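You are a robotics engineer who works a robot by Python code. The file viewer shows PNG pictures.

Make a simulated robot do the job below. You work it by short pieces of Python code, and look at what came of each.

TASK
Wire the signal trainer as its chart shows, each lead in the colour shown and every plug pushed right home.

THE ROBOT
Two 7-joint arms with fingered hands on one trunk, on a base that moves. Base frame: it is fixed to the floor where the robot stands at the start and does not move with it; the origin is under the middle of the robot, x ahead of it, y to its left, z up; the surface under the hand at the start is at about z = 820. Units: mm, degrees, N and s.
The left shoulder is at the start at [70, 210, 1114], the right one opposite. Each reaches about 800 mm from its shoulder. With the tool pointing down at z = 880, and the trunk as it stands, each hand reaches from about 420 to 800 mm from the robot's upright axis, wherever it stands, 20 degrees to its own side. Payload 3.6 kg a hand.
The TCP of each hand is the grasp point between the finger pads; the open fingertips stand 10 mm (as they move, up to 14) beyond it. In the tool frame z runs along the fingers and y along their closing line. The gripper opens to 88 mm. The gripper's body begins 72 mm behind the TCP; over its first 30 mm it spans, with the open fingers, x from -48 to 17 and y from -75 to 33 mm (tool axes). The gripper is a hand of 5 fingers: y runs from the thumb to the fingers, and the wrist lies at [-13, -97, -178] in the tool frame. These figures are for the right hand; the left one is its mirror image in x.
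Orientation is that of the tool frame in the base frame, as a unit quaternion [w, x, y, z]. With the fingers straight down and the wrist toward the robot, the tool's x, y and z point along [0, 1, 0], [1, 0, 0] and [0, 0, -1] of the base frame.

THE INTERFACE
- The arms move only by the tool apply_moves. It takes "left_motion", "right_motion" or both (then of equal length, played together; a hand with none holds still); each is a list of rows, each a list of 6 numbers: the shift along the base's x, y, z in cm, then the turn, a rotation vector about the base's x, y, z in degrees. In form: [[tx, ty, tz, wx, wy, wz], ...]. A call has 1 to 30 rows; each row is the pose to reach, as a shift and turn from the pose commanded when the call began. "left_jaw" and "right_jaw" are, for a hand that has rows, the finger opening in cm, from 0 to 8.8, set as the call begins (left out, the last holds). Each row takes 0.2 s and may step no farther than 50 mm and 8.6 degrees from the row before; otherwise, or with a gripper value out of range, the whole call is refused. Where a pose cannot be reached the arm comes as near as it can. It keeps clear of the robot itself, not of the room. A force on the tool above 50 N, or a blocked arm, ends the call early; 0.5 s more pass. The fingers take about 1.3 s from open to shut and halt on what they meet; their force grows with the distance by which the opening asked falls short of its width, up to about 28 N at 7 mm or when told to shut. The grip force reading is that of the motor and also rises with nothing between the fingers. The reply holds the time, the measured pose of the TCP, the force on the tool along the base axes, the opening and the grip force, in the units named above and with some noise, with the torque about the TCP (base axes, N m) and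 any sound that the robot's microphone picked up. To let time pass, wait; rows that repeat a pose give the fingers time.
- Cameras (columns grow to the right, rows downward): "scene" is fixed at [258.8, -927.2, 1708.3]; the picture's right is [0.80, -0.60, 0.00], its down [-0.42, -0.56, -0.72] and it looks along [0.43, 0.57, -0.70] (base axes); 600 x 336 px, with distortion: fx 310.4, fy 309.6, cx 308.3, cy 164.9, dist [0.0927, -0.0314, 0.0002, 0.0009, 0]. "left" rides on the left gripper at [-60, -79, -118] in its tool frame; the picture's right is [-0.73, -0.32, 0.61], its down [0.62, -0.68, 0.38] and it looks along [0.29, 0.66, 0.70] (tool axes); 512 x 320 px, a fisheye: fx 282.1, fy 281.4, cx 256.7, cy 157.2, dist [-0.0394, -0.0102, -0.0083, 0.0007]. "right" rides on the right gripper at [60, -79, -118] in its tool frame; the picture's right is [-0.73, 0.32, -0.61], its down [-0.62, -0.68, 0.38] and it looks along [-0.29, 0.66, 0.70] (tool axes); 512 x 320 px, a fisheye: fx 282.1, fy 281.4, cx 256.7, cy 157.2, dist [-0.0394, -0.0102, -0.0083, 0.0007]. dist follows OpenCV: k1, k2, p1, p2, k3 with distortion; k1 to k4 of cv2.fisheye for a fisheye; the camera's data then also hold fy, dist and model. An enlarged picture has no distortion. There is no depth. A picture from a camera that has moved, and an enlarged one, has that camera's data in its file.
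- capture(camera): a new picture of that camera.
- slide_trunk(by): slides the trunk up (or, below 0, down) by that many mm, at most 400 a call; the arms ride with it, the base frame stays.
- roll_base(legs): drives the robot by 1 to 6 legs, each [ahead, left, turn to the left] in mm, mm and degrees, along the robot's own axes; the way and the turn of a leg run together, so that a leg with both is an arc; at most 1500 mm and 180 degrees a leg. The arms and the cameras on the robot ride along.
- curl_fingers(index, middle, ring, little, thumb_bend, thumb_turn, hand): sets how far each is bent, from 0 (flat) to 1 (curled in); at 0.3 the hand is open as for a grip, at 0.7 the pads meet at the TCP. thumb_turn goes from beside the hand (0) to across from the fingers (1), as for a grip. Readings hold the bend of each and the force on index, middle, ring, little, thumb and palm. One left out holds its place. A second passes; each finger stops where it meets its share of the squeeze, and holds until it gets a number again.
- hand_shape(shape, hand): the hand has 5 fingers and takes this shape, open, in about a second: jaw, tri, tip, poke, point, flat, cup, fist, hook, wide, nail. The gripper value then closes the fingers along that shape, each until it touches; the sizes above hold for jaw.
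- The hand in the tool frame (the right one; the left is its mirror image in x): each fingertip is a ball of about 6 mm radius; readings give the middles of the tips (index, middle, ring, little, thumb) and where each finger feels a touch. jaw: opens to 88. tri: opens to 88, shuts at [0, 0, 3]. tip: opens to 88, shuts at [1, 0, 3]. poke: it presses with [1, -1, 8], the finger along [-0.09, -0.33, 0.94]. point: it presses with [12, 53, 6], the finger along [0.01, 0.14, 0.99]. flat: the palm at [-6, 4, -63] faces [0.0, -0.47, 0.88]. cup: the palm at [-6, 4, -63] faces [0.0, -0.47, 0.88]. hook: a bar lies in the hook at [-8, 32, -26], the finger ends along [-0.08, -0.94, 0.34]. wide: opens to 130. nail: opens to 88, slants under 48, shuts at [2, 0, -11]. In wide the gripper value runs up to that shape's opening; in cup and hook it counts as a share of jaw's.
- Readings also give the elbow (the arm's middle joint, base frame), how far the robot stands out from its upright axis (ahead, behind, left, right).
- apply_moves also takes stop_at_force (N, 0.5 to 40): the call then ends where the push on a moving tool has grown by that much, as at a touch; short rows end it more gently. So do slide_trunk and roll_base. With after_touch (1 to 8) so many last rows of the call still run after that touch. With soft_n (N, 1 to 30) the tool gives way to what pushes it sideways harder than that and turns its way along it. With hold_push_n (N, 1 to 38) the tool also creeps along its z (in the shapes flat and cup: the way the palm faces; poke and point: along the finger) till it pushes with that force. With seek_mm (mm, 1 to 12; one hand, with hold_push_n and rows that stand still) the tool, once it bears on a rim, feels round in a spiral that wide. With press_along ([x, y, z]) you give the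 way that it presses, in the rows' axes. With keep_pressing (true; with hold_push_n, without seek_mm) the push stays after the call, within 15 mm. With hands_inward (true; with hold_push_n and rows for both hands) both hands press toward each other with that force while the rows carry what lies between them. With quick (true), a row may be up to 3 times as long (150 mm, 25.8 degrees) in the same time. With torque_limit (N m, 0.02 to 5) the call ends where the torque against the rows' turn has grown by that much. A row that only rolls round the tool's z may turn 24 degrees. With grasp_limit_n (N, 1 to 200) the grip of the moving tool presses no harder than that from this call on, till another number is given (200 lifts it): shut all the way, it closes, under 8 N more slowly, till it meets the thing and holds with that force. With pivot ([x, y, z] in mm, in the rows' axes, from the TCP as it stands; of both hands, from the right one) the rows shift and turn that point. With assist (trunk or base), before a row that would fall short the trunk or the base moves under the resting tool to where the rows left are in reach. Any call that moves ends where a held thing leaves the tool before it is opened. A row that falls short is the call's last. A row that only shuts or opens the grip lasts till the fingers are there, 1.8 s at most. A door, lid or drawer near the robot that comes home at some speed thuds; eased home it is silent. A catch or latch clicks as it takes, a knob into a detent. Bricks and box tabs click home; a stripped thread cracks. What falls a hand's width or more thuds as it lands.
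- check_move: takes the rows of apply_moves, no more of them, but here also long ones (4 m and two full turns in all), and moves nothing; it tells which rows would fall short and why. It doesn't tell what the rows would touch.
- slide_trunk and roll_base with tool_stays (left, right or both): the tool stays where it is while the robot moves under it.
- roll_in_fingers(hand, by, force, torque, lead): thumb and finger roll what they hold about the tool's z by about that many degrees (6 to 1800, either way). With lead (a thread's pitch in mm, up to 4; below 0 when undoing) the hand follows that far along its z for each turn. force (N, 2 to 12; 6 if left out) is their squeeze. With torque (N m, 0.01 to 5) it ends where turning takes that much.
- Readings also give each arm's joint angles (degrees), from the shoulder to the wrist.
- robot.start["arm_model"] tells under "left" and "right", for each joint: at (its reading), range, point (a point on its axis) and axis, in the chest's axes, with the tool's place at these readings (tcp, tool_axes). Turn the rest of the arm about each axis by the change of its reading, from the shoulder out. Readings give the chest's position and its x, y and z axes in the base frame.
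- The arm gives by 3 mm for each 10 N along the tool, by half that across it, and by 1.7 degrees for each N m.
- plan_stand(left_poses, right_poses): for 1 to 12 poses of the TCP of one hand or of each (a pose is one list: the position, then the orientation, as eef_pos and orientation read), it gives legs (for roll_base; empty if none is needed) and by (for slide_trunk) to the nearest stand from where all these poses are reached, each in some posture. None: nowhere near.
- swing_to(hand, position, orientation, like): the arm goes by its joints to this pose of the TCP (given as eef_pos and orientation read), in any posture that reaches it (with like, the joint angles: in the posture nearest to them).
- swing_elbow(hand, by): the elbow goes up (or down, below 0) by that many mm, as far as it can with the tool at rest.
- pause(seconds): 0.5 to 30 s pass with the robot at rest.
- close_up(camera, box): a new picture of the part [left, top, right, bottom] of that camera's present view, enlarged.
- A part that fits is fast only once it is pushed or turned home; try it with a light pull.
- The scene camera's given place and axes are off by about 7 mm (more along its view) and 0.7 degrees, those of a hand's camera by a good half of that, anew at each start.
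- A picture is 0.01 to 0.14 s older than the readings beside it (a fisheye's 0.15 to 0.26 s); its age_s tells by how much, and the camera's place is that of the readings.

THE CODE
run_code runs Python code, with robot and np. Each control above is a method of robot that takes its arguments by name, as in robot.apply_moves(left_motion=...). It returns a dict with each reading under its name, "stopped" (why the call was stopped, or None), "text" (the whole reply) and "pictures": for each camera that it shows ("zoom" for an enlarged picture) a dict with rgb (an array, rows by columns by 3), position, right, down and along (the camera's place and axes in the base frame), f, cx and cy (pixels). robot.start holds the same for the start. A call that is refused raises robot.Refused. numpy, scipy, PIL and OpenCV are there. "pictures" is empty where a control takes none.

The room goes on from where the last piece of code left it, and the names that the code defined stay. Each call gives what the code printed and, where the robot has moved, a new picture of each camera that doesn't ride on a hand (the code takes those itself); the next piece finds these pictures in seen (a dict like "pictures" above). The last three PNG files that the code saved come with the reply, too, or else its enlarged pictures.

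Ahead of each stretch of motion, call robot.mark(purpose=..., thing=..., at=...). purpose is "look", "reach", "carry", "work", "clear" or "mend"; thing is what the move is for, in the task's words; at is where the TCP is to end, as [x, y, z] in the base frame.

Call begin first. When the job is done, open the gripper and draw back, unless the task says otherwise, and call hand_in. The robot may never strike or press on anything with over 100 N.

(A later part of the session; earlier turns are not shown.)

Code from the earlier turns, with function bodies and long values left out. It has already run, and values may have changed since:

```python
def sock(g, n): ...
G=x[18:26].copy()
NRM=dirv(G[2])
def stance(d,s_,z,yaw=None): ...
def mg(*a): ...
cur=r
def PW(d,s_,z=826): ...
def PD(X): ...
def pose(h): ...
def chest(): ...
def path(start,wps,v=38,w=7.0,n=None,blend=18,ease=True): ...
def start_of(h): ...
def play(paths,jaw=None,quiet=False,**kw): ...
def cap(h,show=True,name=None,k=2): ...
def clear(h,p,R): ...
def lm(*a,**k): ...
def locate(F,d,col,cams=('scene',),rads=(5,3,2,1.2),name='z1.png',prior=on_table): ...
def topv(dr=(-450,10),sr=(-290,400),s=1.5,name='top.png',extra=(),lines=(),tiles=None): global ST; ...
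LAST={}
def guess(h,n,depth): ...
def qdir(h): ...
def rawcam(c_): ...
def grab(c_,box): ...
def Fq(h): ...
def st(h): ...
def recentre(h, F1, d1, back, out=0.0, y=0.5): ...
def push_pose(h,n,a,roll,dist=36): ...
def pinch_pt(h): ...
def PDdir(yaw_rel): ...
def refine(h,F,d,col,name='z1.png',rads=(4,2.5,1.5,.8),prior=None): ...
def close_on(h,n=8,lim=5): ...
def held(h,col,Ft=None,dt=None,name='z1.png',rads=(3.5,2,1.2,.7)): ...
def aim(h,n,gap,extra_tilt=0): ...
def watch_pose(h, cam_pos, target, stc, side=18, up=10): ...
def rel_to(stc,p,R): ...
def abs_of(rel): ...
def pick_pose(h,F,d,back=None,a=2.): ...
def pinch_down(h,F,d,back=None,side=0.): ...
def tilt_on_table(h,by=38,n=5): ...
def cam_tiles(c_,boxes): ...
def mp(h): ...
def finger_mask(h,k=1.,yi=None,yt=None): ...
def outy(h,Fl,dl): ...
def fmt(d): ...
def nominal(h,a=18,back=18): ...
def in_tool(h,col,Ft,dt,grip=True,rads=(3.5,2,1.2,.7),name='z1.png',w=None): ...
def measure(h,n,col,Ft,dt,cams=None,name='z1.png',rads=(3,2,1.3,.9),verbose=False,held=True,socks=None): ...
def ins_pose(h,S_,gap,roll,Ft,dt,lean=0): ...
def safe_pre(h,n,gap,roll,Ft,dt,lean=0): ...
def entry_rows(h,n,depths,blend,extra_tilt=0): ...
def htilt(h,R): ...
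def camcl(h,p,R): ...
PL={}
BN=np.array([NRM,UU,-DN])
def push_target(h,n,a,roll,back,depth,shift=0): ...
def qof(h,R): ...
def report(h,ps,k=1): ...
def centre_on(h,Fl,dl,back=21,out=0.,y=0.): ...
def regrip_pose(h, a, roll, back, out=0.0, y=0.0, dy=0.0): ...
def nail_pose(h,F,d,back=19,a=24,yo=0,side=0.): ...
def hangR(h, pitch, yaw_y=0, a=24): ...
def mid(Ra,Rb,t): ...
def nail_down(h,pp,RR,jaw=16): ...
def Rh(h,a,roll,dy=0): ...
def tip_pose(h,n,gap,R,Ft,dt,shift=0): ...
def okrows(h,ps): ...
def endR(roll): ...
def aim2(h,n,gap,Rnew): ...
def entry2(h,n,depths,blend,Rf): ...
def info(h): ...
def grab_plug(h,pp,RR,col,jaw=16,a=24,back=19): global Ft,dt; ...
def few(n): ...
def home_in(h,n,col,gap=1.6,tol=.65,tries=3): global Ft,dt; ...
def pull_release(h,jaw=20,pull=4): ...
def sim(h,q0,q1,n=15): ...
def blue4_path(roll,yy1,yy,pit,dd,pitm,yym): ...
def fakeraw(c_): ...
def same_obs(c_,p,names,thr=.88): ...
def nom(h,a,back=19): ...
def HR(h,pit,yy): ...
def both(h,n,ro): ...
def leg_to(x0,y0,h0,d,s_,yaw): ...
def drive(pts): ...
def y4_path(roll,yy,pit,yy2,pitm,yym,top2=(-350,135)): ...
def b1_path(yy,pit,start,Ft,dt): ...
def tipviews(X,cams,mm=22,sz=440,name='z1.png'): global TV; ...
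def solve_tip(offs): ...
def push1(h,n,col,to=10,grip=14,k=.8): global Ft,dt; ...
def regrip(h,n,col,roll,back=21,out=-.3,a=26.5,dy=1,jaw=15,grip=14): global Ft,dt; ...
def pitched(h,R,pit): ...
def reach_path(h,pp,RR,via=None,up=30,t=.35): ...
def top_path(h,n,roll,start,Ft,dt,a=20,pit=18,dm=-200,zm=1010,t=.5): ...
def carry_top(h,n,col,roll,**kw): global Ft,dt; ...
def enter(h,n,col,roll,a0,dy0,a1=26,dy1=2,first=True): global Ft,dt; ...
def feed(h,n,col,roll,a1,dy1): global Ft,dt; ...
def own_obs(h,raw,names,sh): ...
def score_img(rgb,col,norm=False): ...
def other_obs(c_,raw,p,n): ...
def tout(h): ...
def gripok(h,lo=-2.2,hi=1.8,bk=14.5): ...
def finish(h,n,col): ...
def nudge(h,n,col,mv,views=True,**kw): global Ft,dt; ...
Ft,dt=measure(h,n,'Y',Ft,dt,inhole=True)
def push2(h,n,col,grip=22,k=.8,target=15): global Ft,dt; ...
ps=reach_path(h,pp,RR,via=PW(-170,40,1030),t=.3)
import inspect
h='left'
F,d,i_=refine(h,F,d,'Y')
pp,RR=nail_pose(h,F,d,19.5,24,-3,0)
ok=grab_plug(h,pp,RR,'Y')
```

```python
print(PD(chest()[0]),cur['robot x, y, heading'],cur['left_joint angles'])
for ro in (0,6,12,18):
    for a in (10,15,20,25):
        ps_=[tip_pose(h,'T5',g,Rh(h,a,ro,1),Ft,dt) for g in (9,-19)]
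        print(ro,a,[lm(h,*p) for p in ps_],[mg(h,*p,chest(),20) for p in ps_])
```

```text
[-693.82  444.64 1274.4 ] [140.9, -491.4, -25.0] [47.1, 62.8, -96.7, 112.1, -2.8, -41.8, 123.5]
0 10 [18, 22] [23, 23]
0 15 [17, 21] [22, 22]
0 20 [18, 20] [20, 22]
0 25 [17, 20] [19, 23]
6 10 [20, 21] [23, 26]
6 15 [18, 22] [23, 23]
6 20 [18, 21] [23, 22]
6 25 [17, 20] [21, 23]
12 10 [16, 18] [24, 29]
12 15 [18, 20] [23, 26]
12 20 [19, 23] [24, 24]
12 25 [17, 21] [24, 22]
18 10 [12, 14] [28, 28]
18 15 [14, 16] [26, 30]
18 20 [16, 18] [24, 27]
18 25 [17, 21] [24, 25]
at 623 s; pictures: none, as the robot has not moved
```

```python
n='T5'
for roll in (8,12):
  for a in (15,20):
    fin=tip_pose(h,n,-14,Rh(h,a,roll,1),Ft,dt);print(roll,a,clear(h,*fin),camcl(h,*fin))
roll=12
for kw in (dict(a=18,pit=25,dm=-230,zm=1020,t=.5),dict(a=18,pit=35,dm=-230,zm=1020,t=.4),dict(a=18,pit=15,dm=-200,zm=1010,t=.6)):
    a_,pre=top_path(h,n,roll,start_of(h),Ft,dt,**kw);print(kw,len(a_),okrows(h,(a_+[(pre[0]+NRM*29,pre[1])])[-30:]));print([tuple(PD(p).round().astype(int)) for p,R in a_[::2]]);print([(*clear(h,p,R),lm(h,p,R)) for p,R in a_[::2]])
```

```text
8 15 (166, 12) -6
8 20 (163, 12) 5
12 15 (164, 12) -6
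12 20 (161, 12) 5
{'a': 18, 'pit': 25, 'dm': -230, 'zm': 1020, 't': 0.5} 16 ok
[(np.int64(-212), np.int64(340), np.int64(857)), (np.int64(-202), np.int64(326), np.int64(926)), (np.int64(-190), np.int64(266), np.int64(968)), (np.int64(-178), np.int64(203), np.int64(1006)), (np.int64(-155), np.int64(148), np.int64(1013)), (np.int64(-127), np.int64(99), np.int64(1003)), (np.int64(-98), np.int64(49), np.int64(993)), (np.int64(-53), np.int64(26), np.int64(984))]
[(43, 186, 29), (104, 172, 20), (142, 161, 15), (176, 154, 13), (186, 136, 17), (181, 112, 4), (173, 89, 5), (164, 45, 18)]
{'a': 18, 'pit': 35, 'dm': -230, 'zm': 1020, 't': 0.4} 18 ok
[(np.int64(-213), np.int64(340), np.int64(852)), (np.int64(-205), np.int64(336), np.int64(910)), (np.int64(-194), np.int64(286), np.int64(955)), (np.int64(-182), np.int64(221), np.int64(996)), (np.int64(-165), np.int64(166), np.int64(1016)), (np.int64(-142), np.int64(125), np.int64(1008)), (np.int64(-119), np.int64(85), np.int64(1000)), (np.int64(-96), np.int64(45), np.int64(992)), (np.int64(-53), np.int64(26), np.int64(984))]
[(38, 186, 30), (87, 177, 24), (124, 164, 20), (160, 155, 17), (179, 142, 18), (178, 124, 23), (177, 105, 7), (172, 86, 6), (164, 45, 18)]
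{'a': 18, 'pit': 15, 'dm': -200, 'zm': 1010, 't': 0.6} 16 ok
[(np.int64(-212), np.int64(340), np.int64(856)), (np.int64(-203), np.int64(330), np.int64(921)), (np.int64(-194), np.int64(283), np.int64(954)), (np.int64(-184), np.int64(232), np.int64(983)), (np.int64(-170), np.int64(178), np.int64(1005)), (np.int64(-137), np.int64(117), np.int64(1001)), (np.int64(-101), np.int64(54), np.int64(992)), (np.int64(-53), np.int64(26), np.int64(984))]
[(42, 186, 29), (104, 174, 20), (134, 163, 15), (161, 158, 12), (183, 150, 7), (181, 122, 0), (172, 91, -1), (164, 45, 18)]
at 623 s; pictures: scene
```

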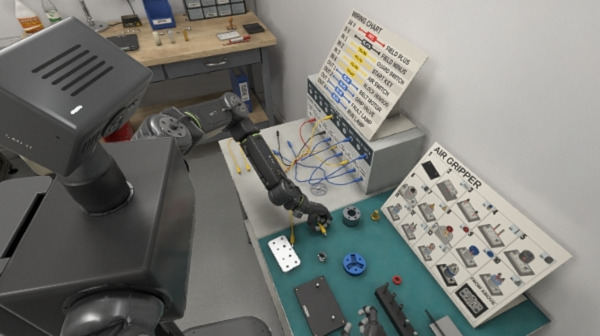

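```python
def carry_top(h,n,col,roll,grip=8,**kw):
    global Ft,dt
    o=outy(h,Ft,dt)
    if abs(o['out'])>2.2 or o['back']<14: print('poor grip');return False
    a,pre=top_path(h,n,roll,start_of(h),Ft,dt,**kw);t_=okrows(h,(a+[(pre[0]+NRM*29,pre[1])])[-30:]);print(len(a),t_)
    if t_!='ok': return False
    r=play({h:a+[a[-1]]},jaw={h:0},grasp_limit_n=grip);st(h)
    LAST['shift']=BN.T@[-2.5,0,0];LAST['h']=h
    Ft,dt=in_tool(h,col,Ft,dt,name=None,rads=(6,4,2.5,1.5,.8))
    Ft,dt=measure(h,n,col,Ft,dt,verbose=True,rads=(4,3,2,1.3,.9));info(h);return True
robot.mark(purpose='carry',thing='yellow lead plug to IN4',at=[float(v) for v in tip_pose(h,n,9,Rh(h,18,12,0),Ft,dt)[0]])
carry_top(h,'T5','Y',12,grip=7,a=18,pit=30,dm=-230,zm=1020,t=.45)
```

```text
17 ok
t 627.9 stopped=None
 left pos [865.4, -206.0, 981.9] F [-0.9, 0.3, 0.3] M [0.03, -0.04, -0.02] w 7.1 grip 2.9 q [54.6, 68.3, -61.6, 75.7, 49.1, -77.6, 121.9]
 >left_touch: [[-2.3, 4.8, -10.1], -, -, -, [-3.5, -5.4, -10.1]]
 >left joints allow a turn about the tool's z of: [80.0, -50.0]
t 627.9 F(n,q,y) [-0.9 -0.3  0.1] ff [2.6, 2.6] grip 2.9 [[-3.1, 9.5, -9.4], [-2.8, -11.1, -12.2]] [[-2.3, 4.8, -10.1], [-3.5, -5.4, -10.1]] [] 
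hand cam: tilt 17.9 back 22.6 out 0.4 y 2.0 dy 6.5 {'n': [31], 'inl': 20, 'med': 1.48}
left T5 0.89(0.1,-0.1) T6 0.90(-0.1,0.0) B5 0.90(0.2,0.3)
scene T5 0.96(0.0,0.0) T6 0.97(0.0,0.0)
right T5 0.94(-0.9,1.5) T5 0.95(-1.0,1.5)
T5 tip(n,right,up) [-8.5 -3.4  4.4] sd 0.4 dir -2.5 6.2 | tilt 11.5 back 22.1 out 0.7 y 2.6 dy 1.5 | shift [-1.5  0.8 -0.6] [26, 19, 34] [3, 2, 2] med 0.25
hand tilt/dy [18.1  0.3] cam 23 q [54.6, 68.3, -61.6, 75.7, 49.1, -77.6, 121.9]
at 628 s; pictures: scene, z1.png
```

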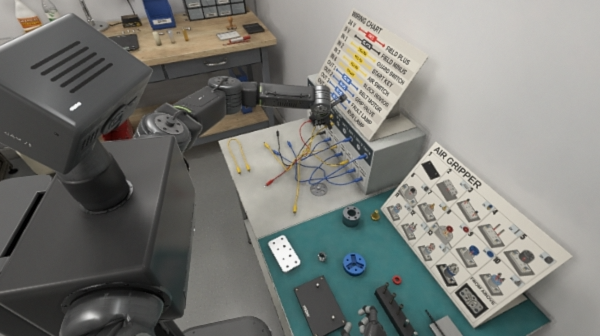

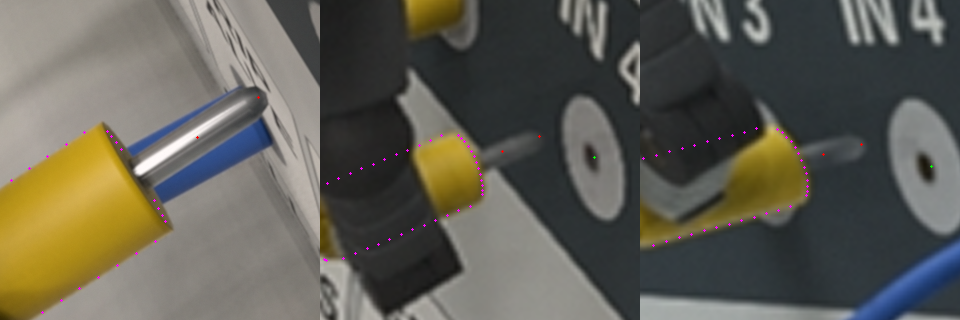

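```python
def enter(h,n,col,roll,a0,dy0,a1=26,dy1=2,first=True):
    global Ft,dt
    if first:
        tg=aim2(h,n,2.3,Rh(h,a0,roll,dy0));r=play({h:path(start_of(h),[tg],v=5,w=3,n=3)+[tg]},quiet=True)
        Ft,dt=measure(h,n,col,Ft,dt)
    ok=home_in(h,n,col,gap=2,tol=.8,tries=2);info(h)
    if not ok: print('not lined up');return False
    return feed(h,n,col,roll,a1,dy1)
def home_in(h,n,col,gap=1.6,tol=.65,tries=3):
    global Ft,dt
    for k in range(tries):
        e=LAST['err']
        if np.hypot(e[1],e[2])<tol and e[0]>-3.2: return True
        p0,R0=start_of(h);mv=BN.T@np.array([-gap-e[0] if abs(-gap-e[0])>.8 else 0,-e[1],-e[2]])
        r=play({h:[(p0+mv*.8,R0),(p0+mv,R0),(p0+mv,R0)]},quiet=True)
        Ft,dt=measure(h,n,col,Ft,dt,socks=few(n))
    e=LAST['err'];return np.hypot(e[1],e[2])<tol
robot.mark(purpose='work',thing='push the yellow plug into IN4',at=[float(v) for v in tip_pose(h,n,-13.5,Rh(h,18,12,0),Ft,dt)[0]])
enter(h,'T5','Y',12,14,1,18,2)
```

```text
T5 tip(n,right,up) [-3.2  0.5  0. ] sd 0.4 dir -0.9 4.2 | tilt 9.7 back 22.6 out 1.4 y 2.8 dy 0.7 | shift [-1.8 -0.2 -0.3] [27, 21, 36] [3, 2, 2] med 0.26
T5 tip(n,right,up) [-0.8 -1.2  1.6] sd 0.6 dir -2.4 6.9 | tilt 6.7 back 22.9 out 1.8 y 2.2 dy 1.6 | shift [-0.9 -0.   0.1] [27, 18, 35] [0, 2, 1] med 0.17
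T5 tip(n,right,up) [-2.8  1.9  2.9] sd 0.7 dir 1.2 10.0 | tilt 4.4 back 22.2 out 1.4 y 2.4 dy -2.6 | shift [-1.3 -0.4  0.3] [27, 19, 35] [0, 2, 2] med 0.19
hand tilt/dy [14.   0.7] cam 9 q [63.2, 66.3, -71.8, 70.6, 53.8, -77.8, 118.2]
not lined up
at 631 s; pictures: scene, z1.png
```

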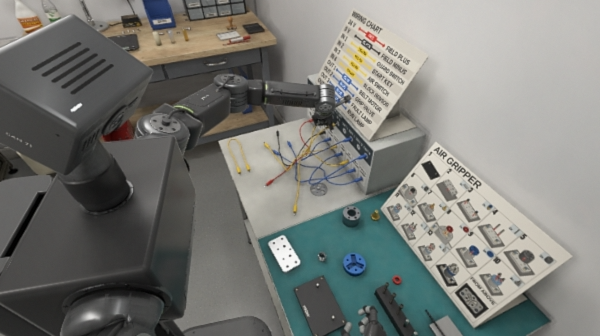

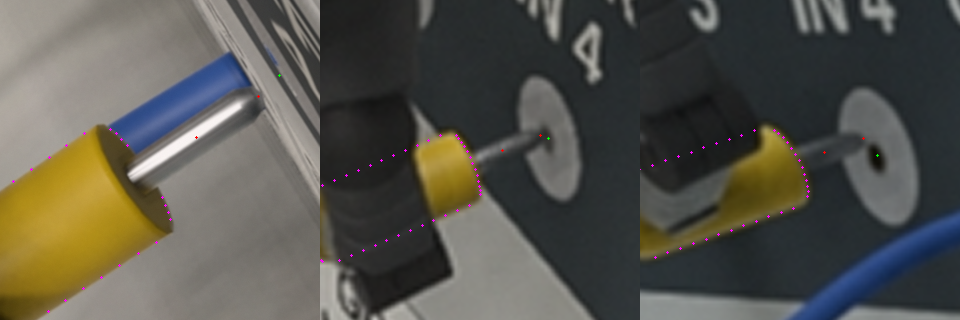

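```python
st(h);print(cur['text'][:1500])
Ft,dt=measure(h,n,'Y',Ft,dt,verbose=True,name='z2.png')
tipviews(sock(G,n)-NRM*3,('scene','right'),mm=30)
```

```text
t 630.7 F(n,q,y) [-0.8 -0.2  0.3] ff [2.5, 2.4] grip 3.6 [[-3.1, 9.5, -9.4], [-2.8, -11.1, -12.2]] [[-3.1, 4.8, -10.1], [-2.8, -6.0, -10.0]] [] 
time: 630.7
left_eef_pos: [869.2, -210.7, 977.6]
left_orientation: [0.111, 0.087, 0.983, -0.116]
left_contact_force: [-0.7, 0.5, 0.1]
left_moment: [-0.01, 0.01, 0.01]
left_width: 6.9
left_finger_force: 3.6
left_shape: nail
left_bend: [0.74, 0.98, 0.99, 1.0, 0.5, 1.0]
left_finger forces: [2.5, 0.0, 0.1, 0.1, 2.4, 0.0]
left_fingertips: [[-3.1, 9.5, -9.4], [6.5, -2.9, -45.0], [20.9, -5.5, -51.5], [30.4, -5.6, -56.9], [-2.8, -11.1, -12.2]]
left_touch: [[-3.1, 4.8, -10.1], -, -, -, [-2.8, -6.0, -10.0]]
left_joint angles: [63.2, 66.3, -71.8, 70.6, 53.8, -77.8, 118.2]
left_elbow: [534.4, -146.7, 1217.0]
right_eef_pos: [493.9, -773.9, 973.0]
right_orientation: [-0.199, 0.549, 0.7, 0.41]
right_contact_force: [-1.0, 0.1, 0.7]
right_moment: [0.01, -0.04, -0.02]
right_width: 23.8
right_finger_force: 0.0
right_shape: nail
right_bend: [0.7, 0.93, 0.95, 0.96, 0.5, 1.0]
right_finger forces: [0.0, 0.1, 0.0, 0.1, 0.0, 0.1]
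right_fingertips: [[1.5, 18.1, -10.6], [-6.7, -2.9, -39.5], [-21.3, -6.2, -45.6], [-29.6, -6.6, -51.8], [1.6, -17.9, -10.7]]
right_joint angles: [18.8, 54.3, -44.0, 104.0, 129.3, -31.9, -35.4]
right_elbow: [92.6, -964.0, 1098.3]
left joints allow a turn about the tool's z of: [70.0, -40.0]
trunk travel left (down, up): [-811.0, 129.0]
robot x, y, heading: [140.9, -491.4, -25.0]
stands out: [596.0, 267.0, 614.0, 525.0]
chest position: [146.5, -493.6, 1276.1]
chest axes: [[0.9055, -0.4243, -0.0023], [0.4243, 0.9055, -0.0006], [0.0024, -0.0005, 1.0]]
left T5 0.89(0.0,-0.2) T6 0.85(-0.1,0.0) B5 0.83(0.1,0.5)
scene T5 0.90(0.0,0.0) T6 0.96(-0.0,0.1)
right T5 0.89(-0.8,1.6) T5 0.89(-0.8,1.7)
T5 tip(n,right,up) [-3.2  2.1  3.2] sd 0.4 dir 1.2 10.0 | tilt 4.4 back 22.2 out 1.1 y 2.4 dy -2.5 | shift [-1.7 -0.1  0.3] [27, 20, 35] [3, 2, 2] med 0.23
at 631 s; pictures: z2.png, z1.png
```

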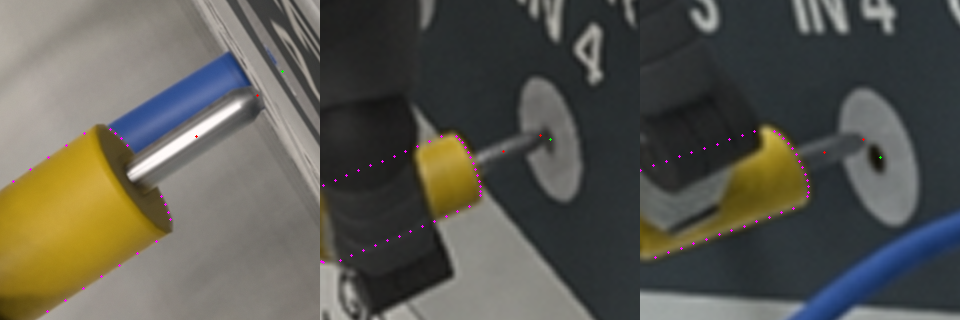

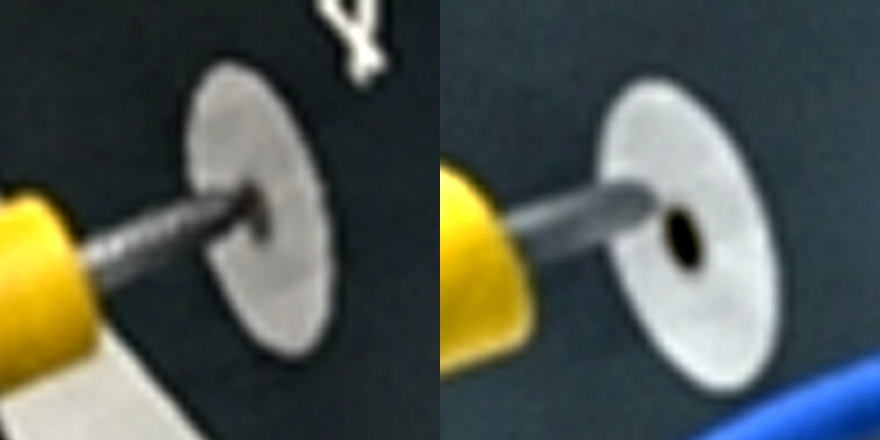

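```python
tg=aim2(h,n,2.6,Rh(h,12,12,0));print(clear(h,*tg))
r=play({h:path(start_of(h),[tg],v=5,w=3,n=3)+[tg]*2},jaw={h:0},grasp_limit_n=11,quiet=True);st(h)
Ft,dt=measure(h,n,'Y',Ft,dt);info(h)
```

```text
(157, 27)
t 632.1 F(n,q,y) [-0.1  0.2  0.4] ff [3.9, 3.8] grip 5.1 [[-2.7, 9.1, -11.5], [-2.8, -11.1, -12.2]] [[-1.4, 4.7, -8.6], [-2.4, -5.3, -10.3]] [] 
T5 tip(n,right,up) [-1.9 -1.2 -0.9] sd 0.6 dir -0.7 7.6 | tilt 4.6 back 21.9 out 1.9 y 3.1 dy -0.5 | shift [-1.5  0.3 -0.7] [27, 18, 34] [0, 2, 2] med 0.16
hand tilt/dy [12.2  0.4] cam 4 q [66.7, 65.4, -76.2, 68.3, 56.0, -78.0, 116.8]
at 632 s; pictures: scene, z1.png
```

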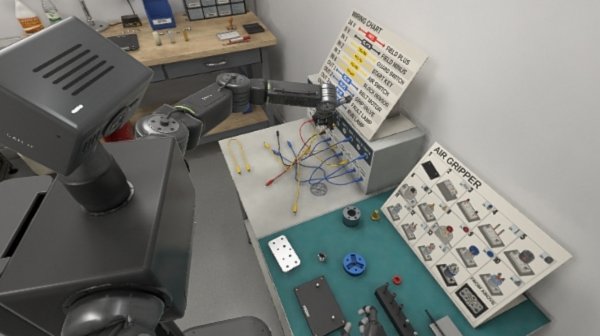

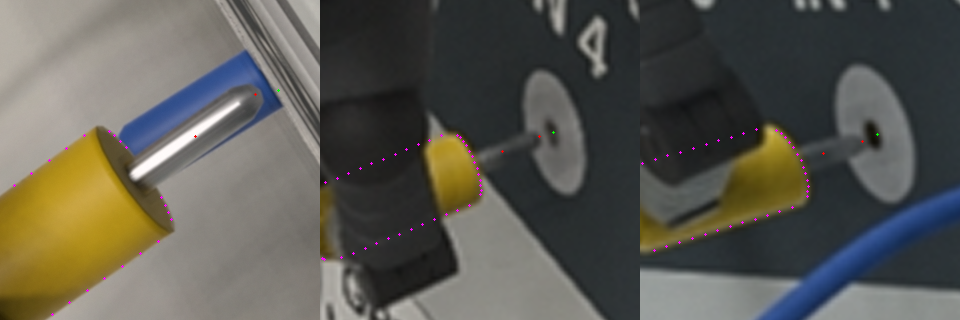

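```python
Ft,dt=measure(h,n,'Y',Ft,dt,verbose=True,name='z2.png')
tipviews(sock(G,n)-NRM*3,('scene','right'),mm=24);print([np.round(J,1) for J in TV])
```

```text
left too flat
scene T5 0.92(0.1,0.0) T6 0.97(-0.0,0.1)
right T5 0.91(-1.2,1.1) T5 0.92(-1.1,1.2)
T5 tip(n,right,up) [-1.9 -1.2 -1. ] sd 0.6 dir -0.7 7.6 | tilt 4.7 back 21.9 out 1.7 y 3.1 dy -0.5 | shift [-1.5  0.4 -1. ] [27, 18, 34] [0, 2, 2] med 0.15
[array([[ 16.2,   8.7,   1.3],
       [ -4.6,  10.2, -14.8]]), array([[ 17.1,  10. ,  -4.5],
       [ -2.4,   0.4, -19. ]])]
at 632 s; pictures: z2.png, z1.png
```

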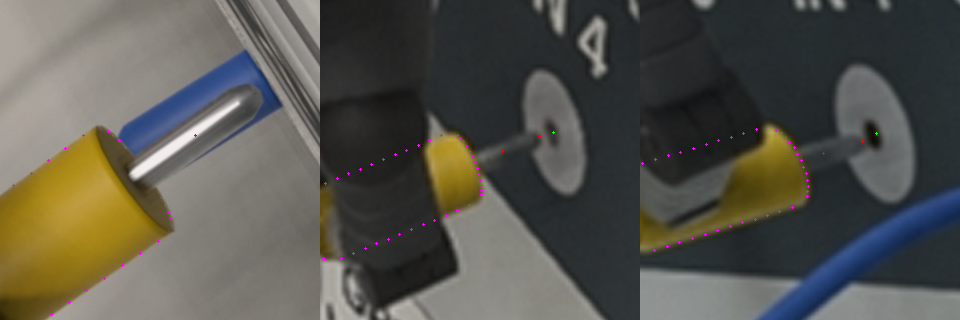

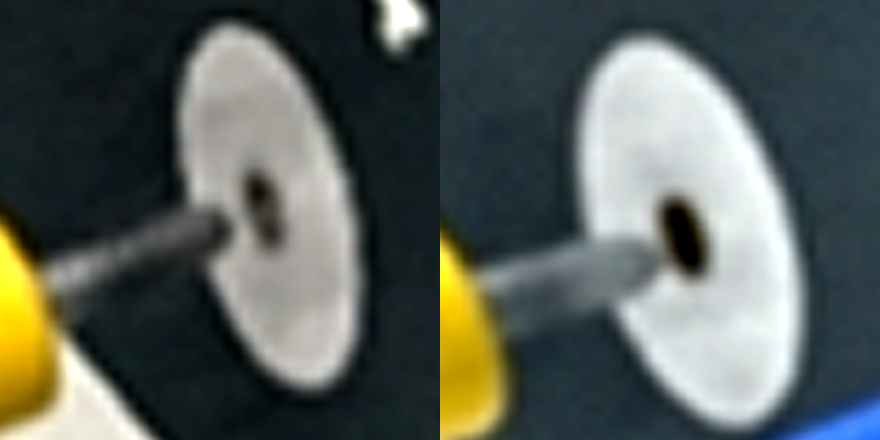

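```python
x=solve_tip([(-31,13),(-23,20)])
e=np.array(LAST['err']);new=(x+e)/2;LAST['F']=LAST['F']+BN.T@(new-e);LAST['err']=new;print(new)
r=play({h:entry2(h,n,[new[0],-.8,.4,1.6,2.7,3.6,4.4],[0,0,0,0,.35,.75,1.0],Rh(h,16,12,2))},stop_at_force=2.5,quiet=True);st(h)
Ft,dt=guess(h,n,3.2);Ft,dt=measure(h,n,'Y',Ft,dt);gripok(h)
```

```text
tip-hole (n,right,up) [-1.3 -0.7 -0.9] res [ 2.  0. -2.  1.]
[-1.59 -0.95 -0.96]
t 633.9 F(n,q,y) [-1.2  0.   0.7] ff [4.0, 3.7] grip 4.9 [[-2.7, 9.1, -11.5], [-1.7, -10.5, -11.5]] [[-2.1, 5.3, -8.9], [-1.9, -5.8, -10.1]] [] 
T5 tip(n,right,up) [ 2.9 -1.  -0.5] sd 0.7 dir -0.6 2.3 | tilt 13.0 back 21.7 out 1.6 y 2.9 dy 1.8 | shift [-0.8  0.2 -0.4] [25, 22, 36] [0, 2, 1] med 0.21
out by touch 1.2, blended 1.3
at 634 s; pictures: scene, z1.png
```

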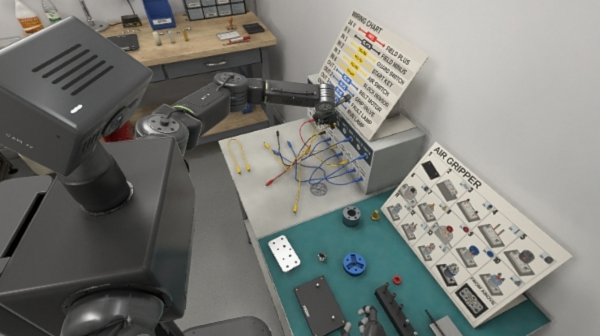

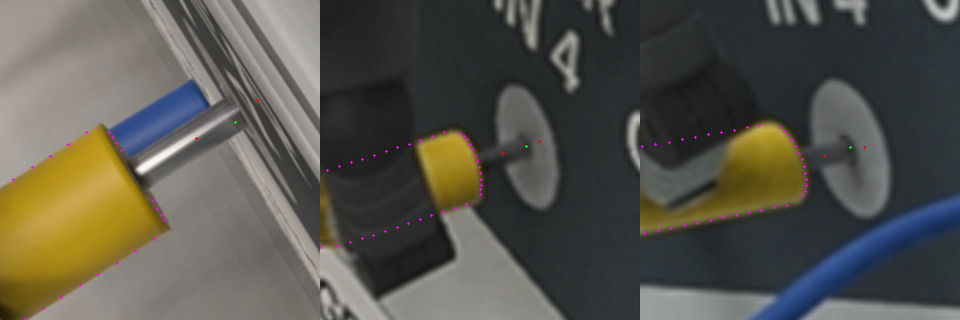

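```python
p0,R0=start_of(h);print(clear(h,p0+NRM*14,R0))
finish(h,n,'Y')
```

```text
(163, 7)
out by touch 1.2, blended 1.3 
t 635.7 F(n,q,y) [-5.7  0.6 -0.3] ff [12.1, 12.3] grip 13.6 [[-3.2, 8.0, -9.3], [-2.1, -9.8, -12.3]] [[-0.5, 5.1, -7.7], [-1.6, -5.7, -9.2]] [] 
T5 tip(n,right,up) [ 7.7 -0.1 -0.2] sd 0.3 dir -0.3 -1.6 | tilt 17.0 back 20.4 out 1.7 y 2.7 dy 2.3 | shift [-2.   1.7 -0. ] [26, 21, 36] [0, 2, 1] med 0.22
out by touch 2.5, blended 2.2 CHECK GRIP
at 636 s; pictures: scene, z1.png
```

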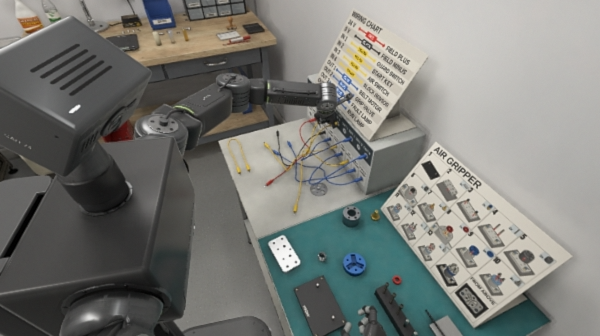

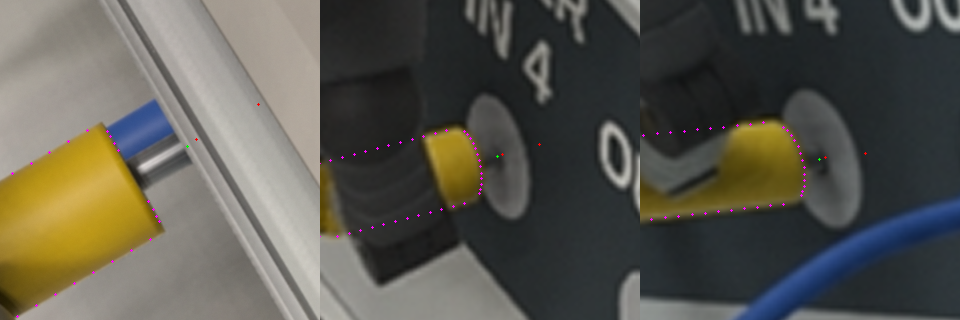

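```python
regrip(h,n,'Y',12,back=21,out=.2,a=20,dy=1);gripok(h)
```

```text
T5 tip(n,right,up) [ 7.7 -0.2  0.2] sd 0.2 dir -0.7 2.1 | tilt 17.6 back 21.4 out 1.4 y 1.4 dy 1.7 | shift [-1.1  1.5  1. ] [26, 21, 36] [2, 2, 1] med 0.18
t 640.1 F(n,q,y) [-0.8 -0.3  0.2] ff [11.9, 10.5] grip 13.6 [[-4.7, 7.6, -9.7], [-1.8, -10.1, -12.3]] [[-5.9, 4.7, -8.6], [-3.1, -6.2, -10.9]] [] 
T5 tip(n,right,up) [7.7 0.1 0.3] sd 0.2 dir 2.6 2.4 | tilt 17.8 back 22.7 out -0.7 y 2.1 dy -1.7 | shift [-3.3  1.4 -0.5] [27, 22, 31] [2, 2, 1] med 0.20
out by touch 0.2, blended -0.1
at 640 s; pictures: scene, z2.png, z1.png
```

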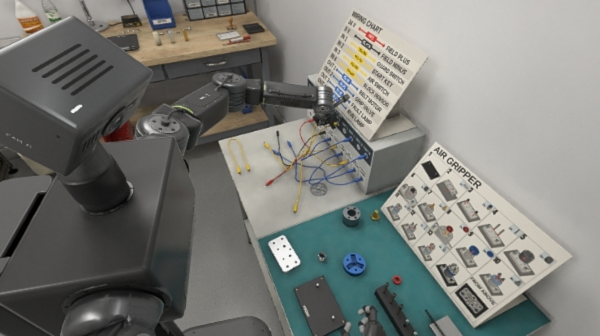

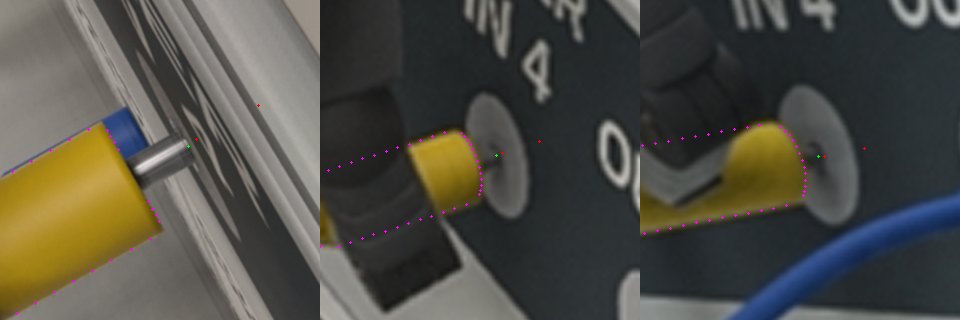

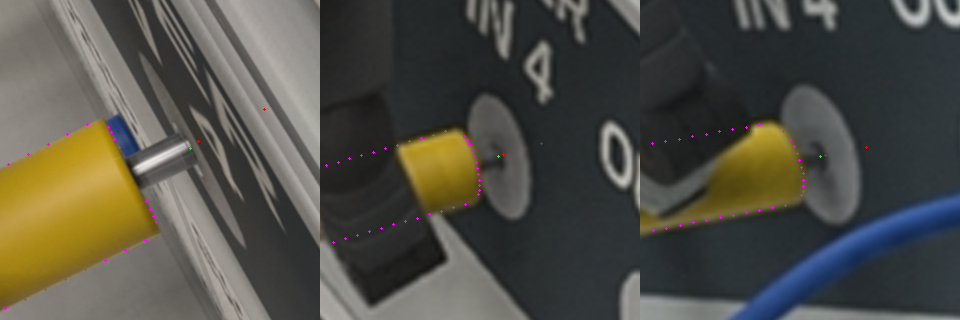

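```python
push2(h,n,'Y')
```

```text
t 642.1 F(n,q,y) [-16.1  -0.6   0.3] ff [21.0, 20.8] grip 21.7 [[-2.9, 8.3, -10.1], [-0.5, -9.6, -13.1]] [[-3.1, 5.3, -9.8], [-1.6, -6.7, -10.6]] ['heard: snap'] 
T5 tip(n,right,up) [13.4  0.   0.3] sd 0.3 dir 0.2 1.6 | tilt 18.4 back 19.2 out 0.7 y 2.7 dy 0.5 | shift [-2.5  1.9 -0.2] [25, 20, 32] [0, 2, 1] med 0.21
hand tilt/dy [19.9  1. ] cam 3 q [65.1, 64.7, -74.6, 67.5, 52.1, -72.1, 121.6]
at 642 s; pictures: scene, z1.png
```

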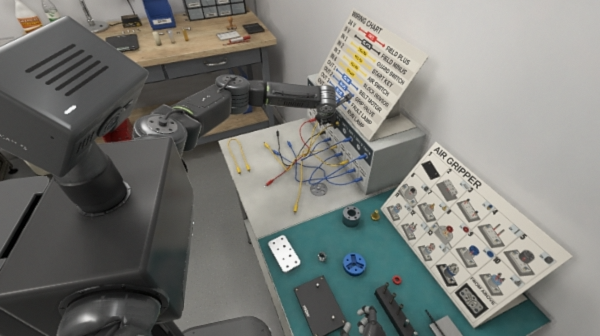

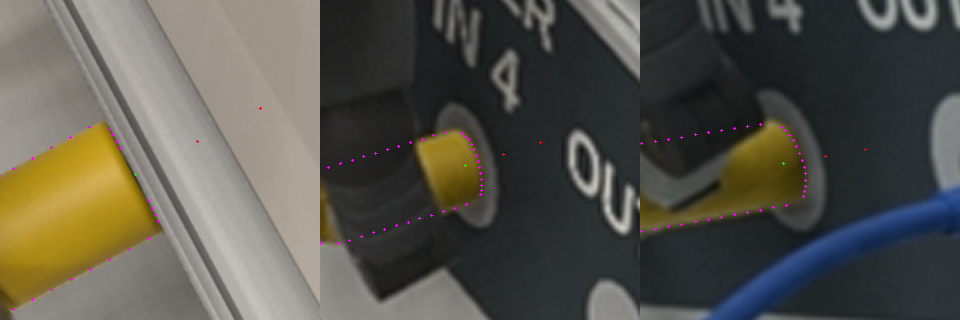

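```python
pull_release(h,16,4)
pt,Rt=pose(h);Ft,dt=guess(h,n,13.5);Ft,dt=measure(h,n,'Y',Ft,dt,held=False,inhole=True)
topv(dr=(-450,10),sr=(-290,480),s=1.4)
```

```text
pull 5.1 N [20.2, 19.3]
T5 tip(n,right,up) [13.2 -0.2  0.2] sd 0.3 dir -1.1 1.2 | tilt 18.3 back 22.7 out 1.2 y 2.8 dy 2.0 | shift [-1.2  2.2  0.7] [33, 20, 35] [0, 2, 1] med 0.21
at 646 s; pictures: scene, z1.png, top.png
```

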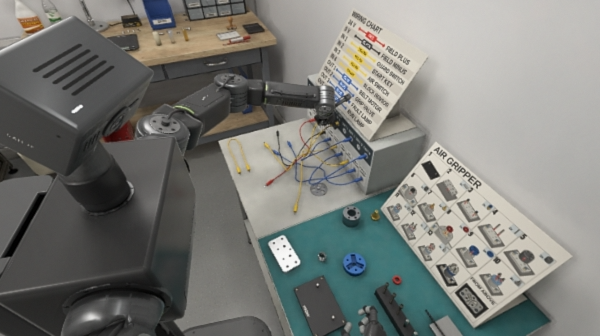

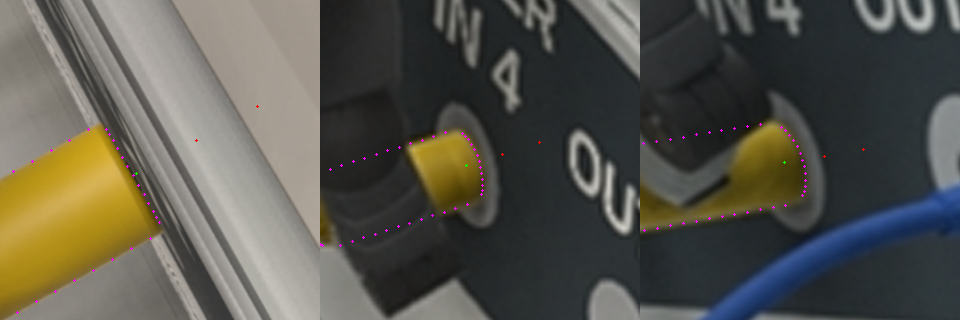

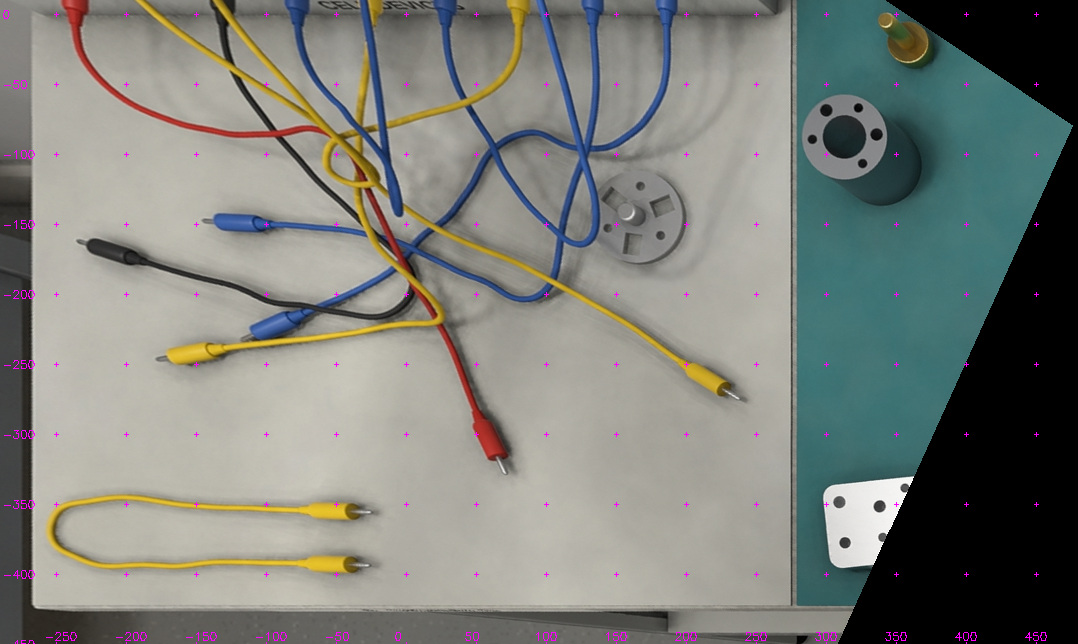

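```python
F,d=locate(PW(-269,229),PDdir(-122),'Y');PL['Y3a']=(F,d)
Fr,dr_=locate(PW(-317,66),PDdir(-158),'R',name='z2.png');PL['red']=(Fr,dr_)
jobs={'pY3':[nail_pose(h,F,d,19.5,24,-3)],'B2':both(h,'B2',12),'pY1a':[nail_pose(h,*PL['Y1a'],19.5,24,-3)],'B0':both(h,'B0',38),'pY1b':[nail_pose(h,*PL['Y1b'],19.5,24,-3)],'T3':both(h,'T3',45),'pred':[nail_pose(h,Fr,dr_,19.5,24,-3)],'T0':both(h,'T0',40)}
for s_,yw in ((443,-14),(330,-12),(260,-10),(200,-10),(200,0),(150,-10),(260,0)):
    stc=stance(-695,s_,1276,G[2]+yw)
    print(s_,yw,{k:(min(lm(h,*p,stc) for p in v),min(mg(h,*p,stc,20) for p in v)) for k,v in jobs.items()})
```

```text
F [ 604.31 -361.72  826.09] panel [-268.07  227.74  826.09] yaw -132.8 pitch 0.2 {'n': [42], 'inl': 42, 'med': 0.89}
F [ 587.48 -194.5   826.09] panel [-316.25   66.72  826.09] yaw -164.9 pitch 0.2 {'n': [42], 'inl': 42, 'med': 1.01}
443 -14 {'pY3': (49, 49), 'B2': (-1, -1), 'pY1a': (20, 14), 'B0': (-1, -1), 'pY1b': (22, 20), 'T3': (-1, -1), 'pred': (8, 21), 'T0': (-1, -1)}
330 -12 {'pY3': (42, 42), 'B2': (31, 35), 'pY1a': (20, 17), 'B0': (-1, -1), 'pY1b': (24, 22), 'T3': (21, 30), 'pred': (27, 32), 'T0': (-1, -1)}
260 -10 {'pY3': (43, 43), 'B2': (22, 29), 'pY1a': (22, 22), 'B0': (-1, -1), 'pY1b': (26, 35), 'T3': (19, 25), 'pred': (38, 42), 'T0': (21, 25)}
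200 -10 {'pY3': (45, 45), 'B2': (15, 22), 'pY1a': (22, 25), 'B0': (29, 29), 'pY1b': (27, 28), 'T3': (21, 27), 'pred': (42, 42), 'T0': (21, 31)}
200 0 {'pY3': (51, 51), 'B2': (16, 25), 'pY1a': (26, 26), 'B0': (-1, -1), 'pY1b': (30, 30), 'T3': (21, 27), 'pred': (38, 38), 'T0': (21, 29)}
150 -10 {'pY3': (49, 49), 'B2': (11, 19), 'pY1a': (20, 20), 'B0': (33, 39), 'pY1b': (24, 24), 'T3': (22, 28), 'pred': (49, 49), 'T0': (23, 23)}
260 0 {'pY3': (51, 51), 'B2': (20, 30), 'pY1a': (28, 33), 'B0': (-1, -1), 'pY1b': (37, 37), 'T3': (20, 25), 'pred': (30, 38), 'T0': (-1, -1)}
at 646 s; pictures: z1.png, z2.png
```

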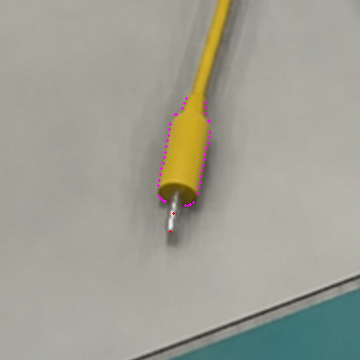

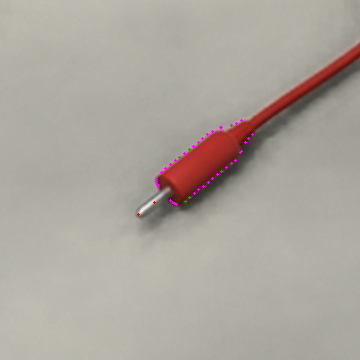

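```python
F,d=PL['Y3a'];pp,RR=nail_pose(h,F,d,19.5,24,-3,0)
ps=reach_path(h,pp,RR,via=PW(-170,110,985),t=.4)
t_=okrows(h,ps);print(len(ps),t_);print([(*clear(h,p,R),lm(h,p,R)) for p,R in ps])
if t_=='ok':
    robot.mark(purpose='reach',thing='free plug of the yellow IN4 lead',at=[float(v) for v in pp])
    r=play({h:ps+[ps[-1]]},jaw={h:16})
    F,d,i_=refine(h,F,d,'Y');print(PD(F))
```

```text
20 ok
[(176, 20, 20), (187, 36, 17), (184, 53, 14), (180, 71, 9), (177, 89, 8), (173, 102, 8), (170, 124, 18), (165, 139, 24), (157, 147, 23), (148, 153, 26), (140, 161, 27), (131, 168, 28), (123, 177, 29), (114, 185, 29), (106, 188, 30), (97, 191, 33), (88, 195, 34), (67, 198, 37), (42, 198, 41), (29, 198, 44)]
t 651.0 stopped=None
 left pos [614.0, -350.1, 842.2] F [-0.9, 0.1, 0.2] M [-0.02, 0.01, 0.01] w 17.2 grip 0.1 q [28.0, 80.8, -75.8, 100.0, 140.3, -16.2, -51.6]
 >left joints allow a turn about the tool's z of: [80.0, 0.0]
moved by [ 2.07 -1.96 -0.15] yaw -132.8 -> -133.0 pitch -0.2 {'n': [27], 'inl': 27, 'med': 0.21}
[-265.67  229.27  825.94]
at 651 s; pictures: scene, z1.png
```

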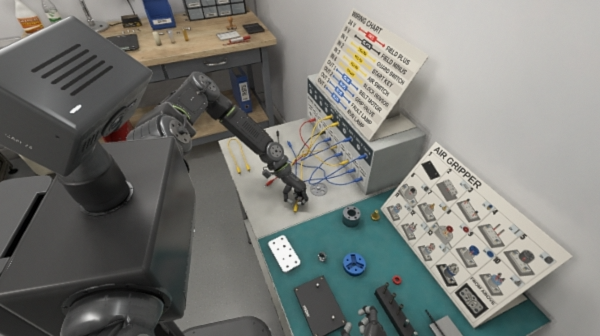

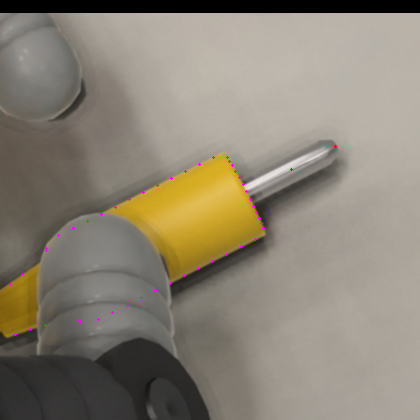

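```python
pp,RR=nail_pose(h,F,d,19.5,24,-3,0)
print([(j['at'],j['range']) for j in robot.start['arm_model']['left']['joints']] if 'joints' in robot.start['arm_model']['left'] else robot.start['arm_model']['left'].keys())
S1=stance(-695,200,chest()[0][2],G[2]-10)
def now_of(stc,ps): return [abs_of(rel_to(stc,p,R)) for p,R in ps]
def later_of(stc,p,R):
    rel=rel_to(chest(),p,R);return stc[0]+stc[1]@rel[0],stc[1]@rel[1]
def b2_path(start,Ft,dt,top,pit,t,n='B2',roll=12,dm=-150,zm=960,pit2=25,t2=.55):
    pre=tip_pose(h,n,9,Rh(h,24,roll,1),Ft,dt,BN.T@[-3,0,0]);p0,R0=start;preN=now_of(S1,[pre])[0]
    Rt=pitched(h,mid(R0,preN[1],t),pit)
    A=path(start,[(p0+[0,0,70]+(top-p0)*[.15,.15,0],mid(R0,Rt,.3)),(top,Rt)],v=40,w=8,blend=25)
    s2=later_of(S1,*A[-1]);P1=PD(pre[0])
    B=path(s2,[(PW(dm,(PD(s2[0])[1]+2*P1[1])/3,zm),mid(s2[1],pre[1],t2)),(pre[0]-NRM*32+[0,0,22],pre[1]),pre],v=40,w=8,blend=25)
    return A,B,pre
Fn,dn=nom(h,24,20)
for top in (PW(-235,190,1000),PW(-260,230,1000)):
  for pit in (20,45):
    for t in (.25,.45):
        A,B,pre=b2_path(start_of(h),Fn,dn,top,pit,t);al=A+now_of(S1,B+[(pre[0]+NRM*29,pre[1])])
        print(PD(top),pit,t,len(A),len(B),okrows(h,al[-30:]))
```

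```text
dict_keys(['at', 'range', 'point', 'axis', 'slides', 'tcp', 'tool_axes'])
[-235.  190. 1000.] 20 0.25 7 14 ok
[-235.  190. 1000.] 20 0.45 9 11 ok
[-235.  190. 1000.] 45 0.25 9 15 ok
[-235.  190. 1000.] 45 0.45 11 12 ok
[-260.  230. 1000.] 20 0.25 7 14 ok
[-260.  230. 1000.] 20 0.45 9 11 ok
[-260.  230. 1000.] 45 0.25 9 15 ok
[-260.  230. 1000.] 45 0.45 11 12 ok
at 651 s; pictures: scene
```

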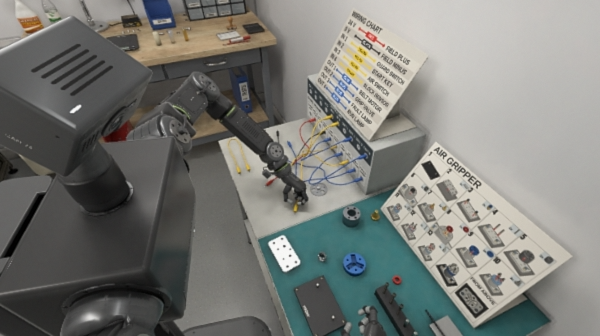

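```python
ok=grab_plug(h,pp,RR,'Y');print(ok)
```

```text
tips [8.1, 30.3, 32.4, 32.3, 9.1] None True [0.3, 0.9, -0.4]
t 656.0 F(n,q,y) [0.4 4.  0.5] ff [6.4, 4.5] grip 4.8 [[-2.5, 8.2, -11.2], [-2.2, -11.7, -12.6]] [[-1.0, 7.4, -9.1], [-1.6, -7.2, -11.2]] [] 
tips [9.0, 10.2]
t 657.1 F(n,q,y) [0.6 0.3 0.3] ff [2.6, 2.6] grip 3.1 [[-3.0, 9.1, -9.3], [-3.5, -12.3, -11.9]] [[-2.9, 4.7, -9.8], [-2.7, -6.5, -11.2]] [] 
hand cam: tilt 26.3 back 19.1 out -0.5 y 2.3 dy -2.4 {'n': [35], 'inl': 34, 'med': 0.18}
True
at 657 s; pictures: scene, z1.png
```

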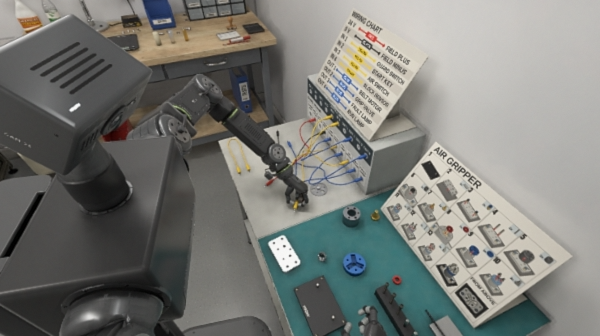

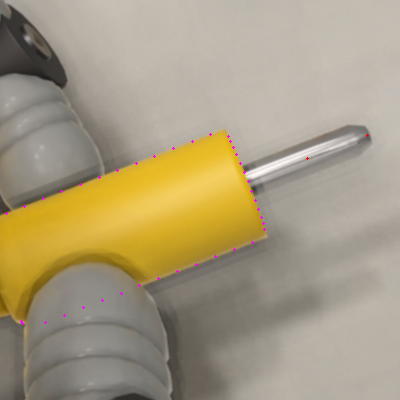

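```python
n='B2';roll=12
A,B,pre=b2_path(start_of(h),Ft,dt,PW(-245,205,1000),25,.4);al=A+now_of(S1,B+[(pre[0]+NRM*29,pre[1])]);t_=okrows(h,al[-30:]);print(t_,[clear(h,*p) for p in B])
assert t_=='ok'
robot.mark(purpose='carry',thing='yellow lead plug to BLOCK SENSOR',at=[float(v) for v in pre[0]])
r=play({h:A},jaw={h:0},grasp_limit_n=9);st(h)
r=drive([(-697,200,-10)]);st(h);print(PD(pose(h)[0]),PD(pose('right')[0]))
Ft,dt=in_tool(h,'Y',Ft,dt,rads=(6,4,2.5,1.5,.8))
```

```text
ok [(163, 222), (156, 202), (150, 183), (145, 163), (139, 144), (130, 127), (116, 110), (101, 95), (85, 78), (68, 58), (53, 36), (46, 25)]
t 661.1 stopped=None
 left pos [632.7, -344.1, 998.2] F [-0.1, 0.1, -0.4] M [-0.01, -0.02, 0.01] w 6.9 grip 3.5 q [-38.8, 37.0, 34.3, 125.6, 74.8, -46.4, 37.9]
 >left_touch: [[-3.0, 4.0, -11.1], -, -, -, [-2.7, -7.1, -11.1]]
 >left joints allow a turn about the tool's z of: [110.0, -110.0]
t 661.1 F(n,q,y) [-0.1  0.3 -0.1] ff [3.6, 3.4] grip 3.5 [[-3.0, 9.1, -9.3], [-3.4, -10.4, -12.1]] [[-3.0, 4.0, -11.1], [-2.7, -7.1, -11.1]] [] 
[[-49.2 237.8   4.1]] -> [189.0, -254.1, -20.9] [-696.24  200.69    0.  ] None [191.7, -254.2, 1277.4] t 663.5
t 663.5 F(n,q,y) [0.2 0.3 0.1] ff [3.6, 3.4] grip 3.8 [[-3.0, 9.1, -9.3], [-3.4, -10.4, -12.1]] [[-3.2, 4.8, -10.8], [-3.3, -7.2, -11.1]] [] 
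[-262.21  -70.89  997.6 ] [-283.55  379.39  973.2 ]
hand cam: tilt 23.5 back 19.5 out 0.4 y 2.6 dy -1.7 {'n': [35], 'inl': 35, 'med': 0.15}
at 663 s; pictures: scene, z1.png
```

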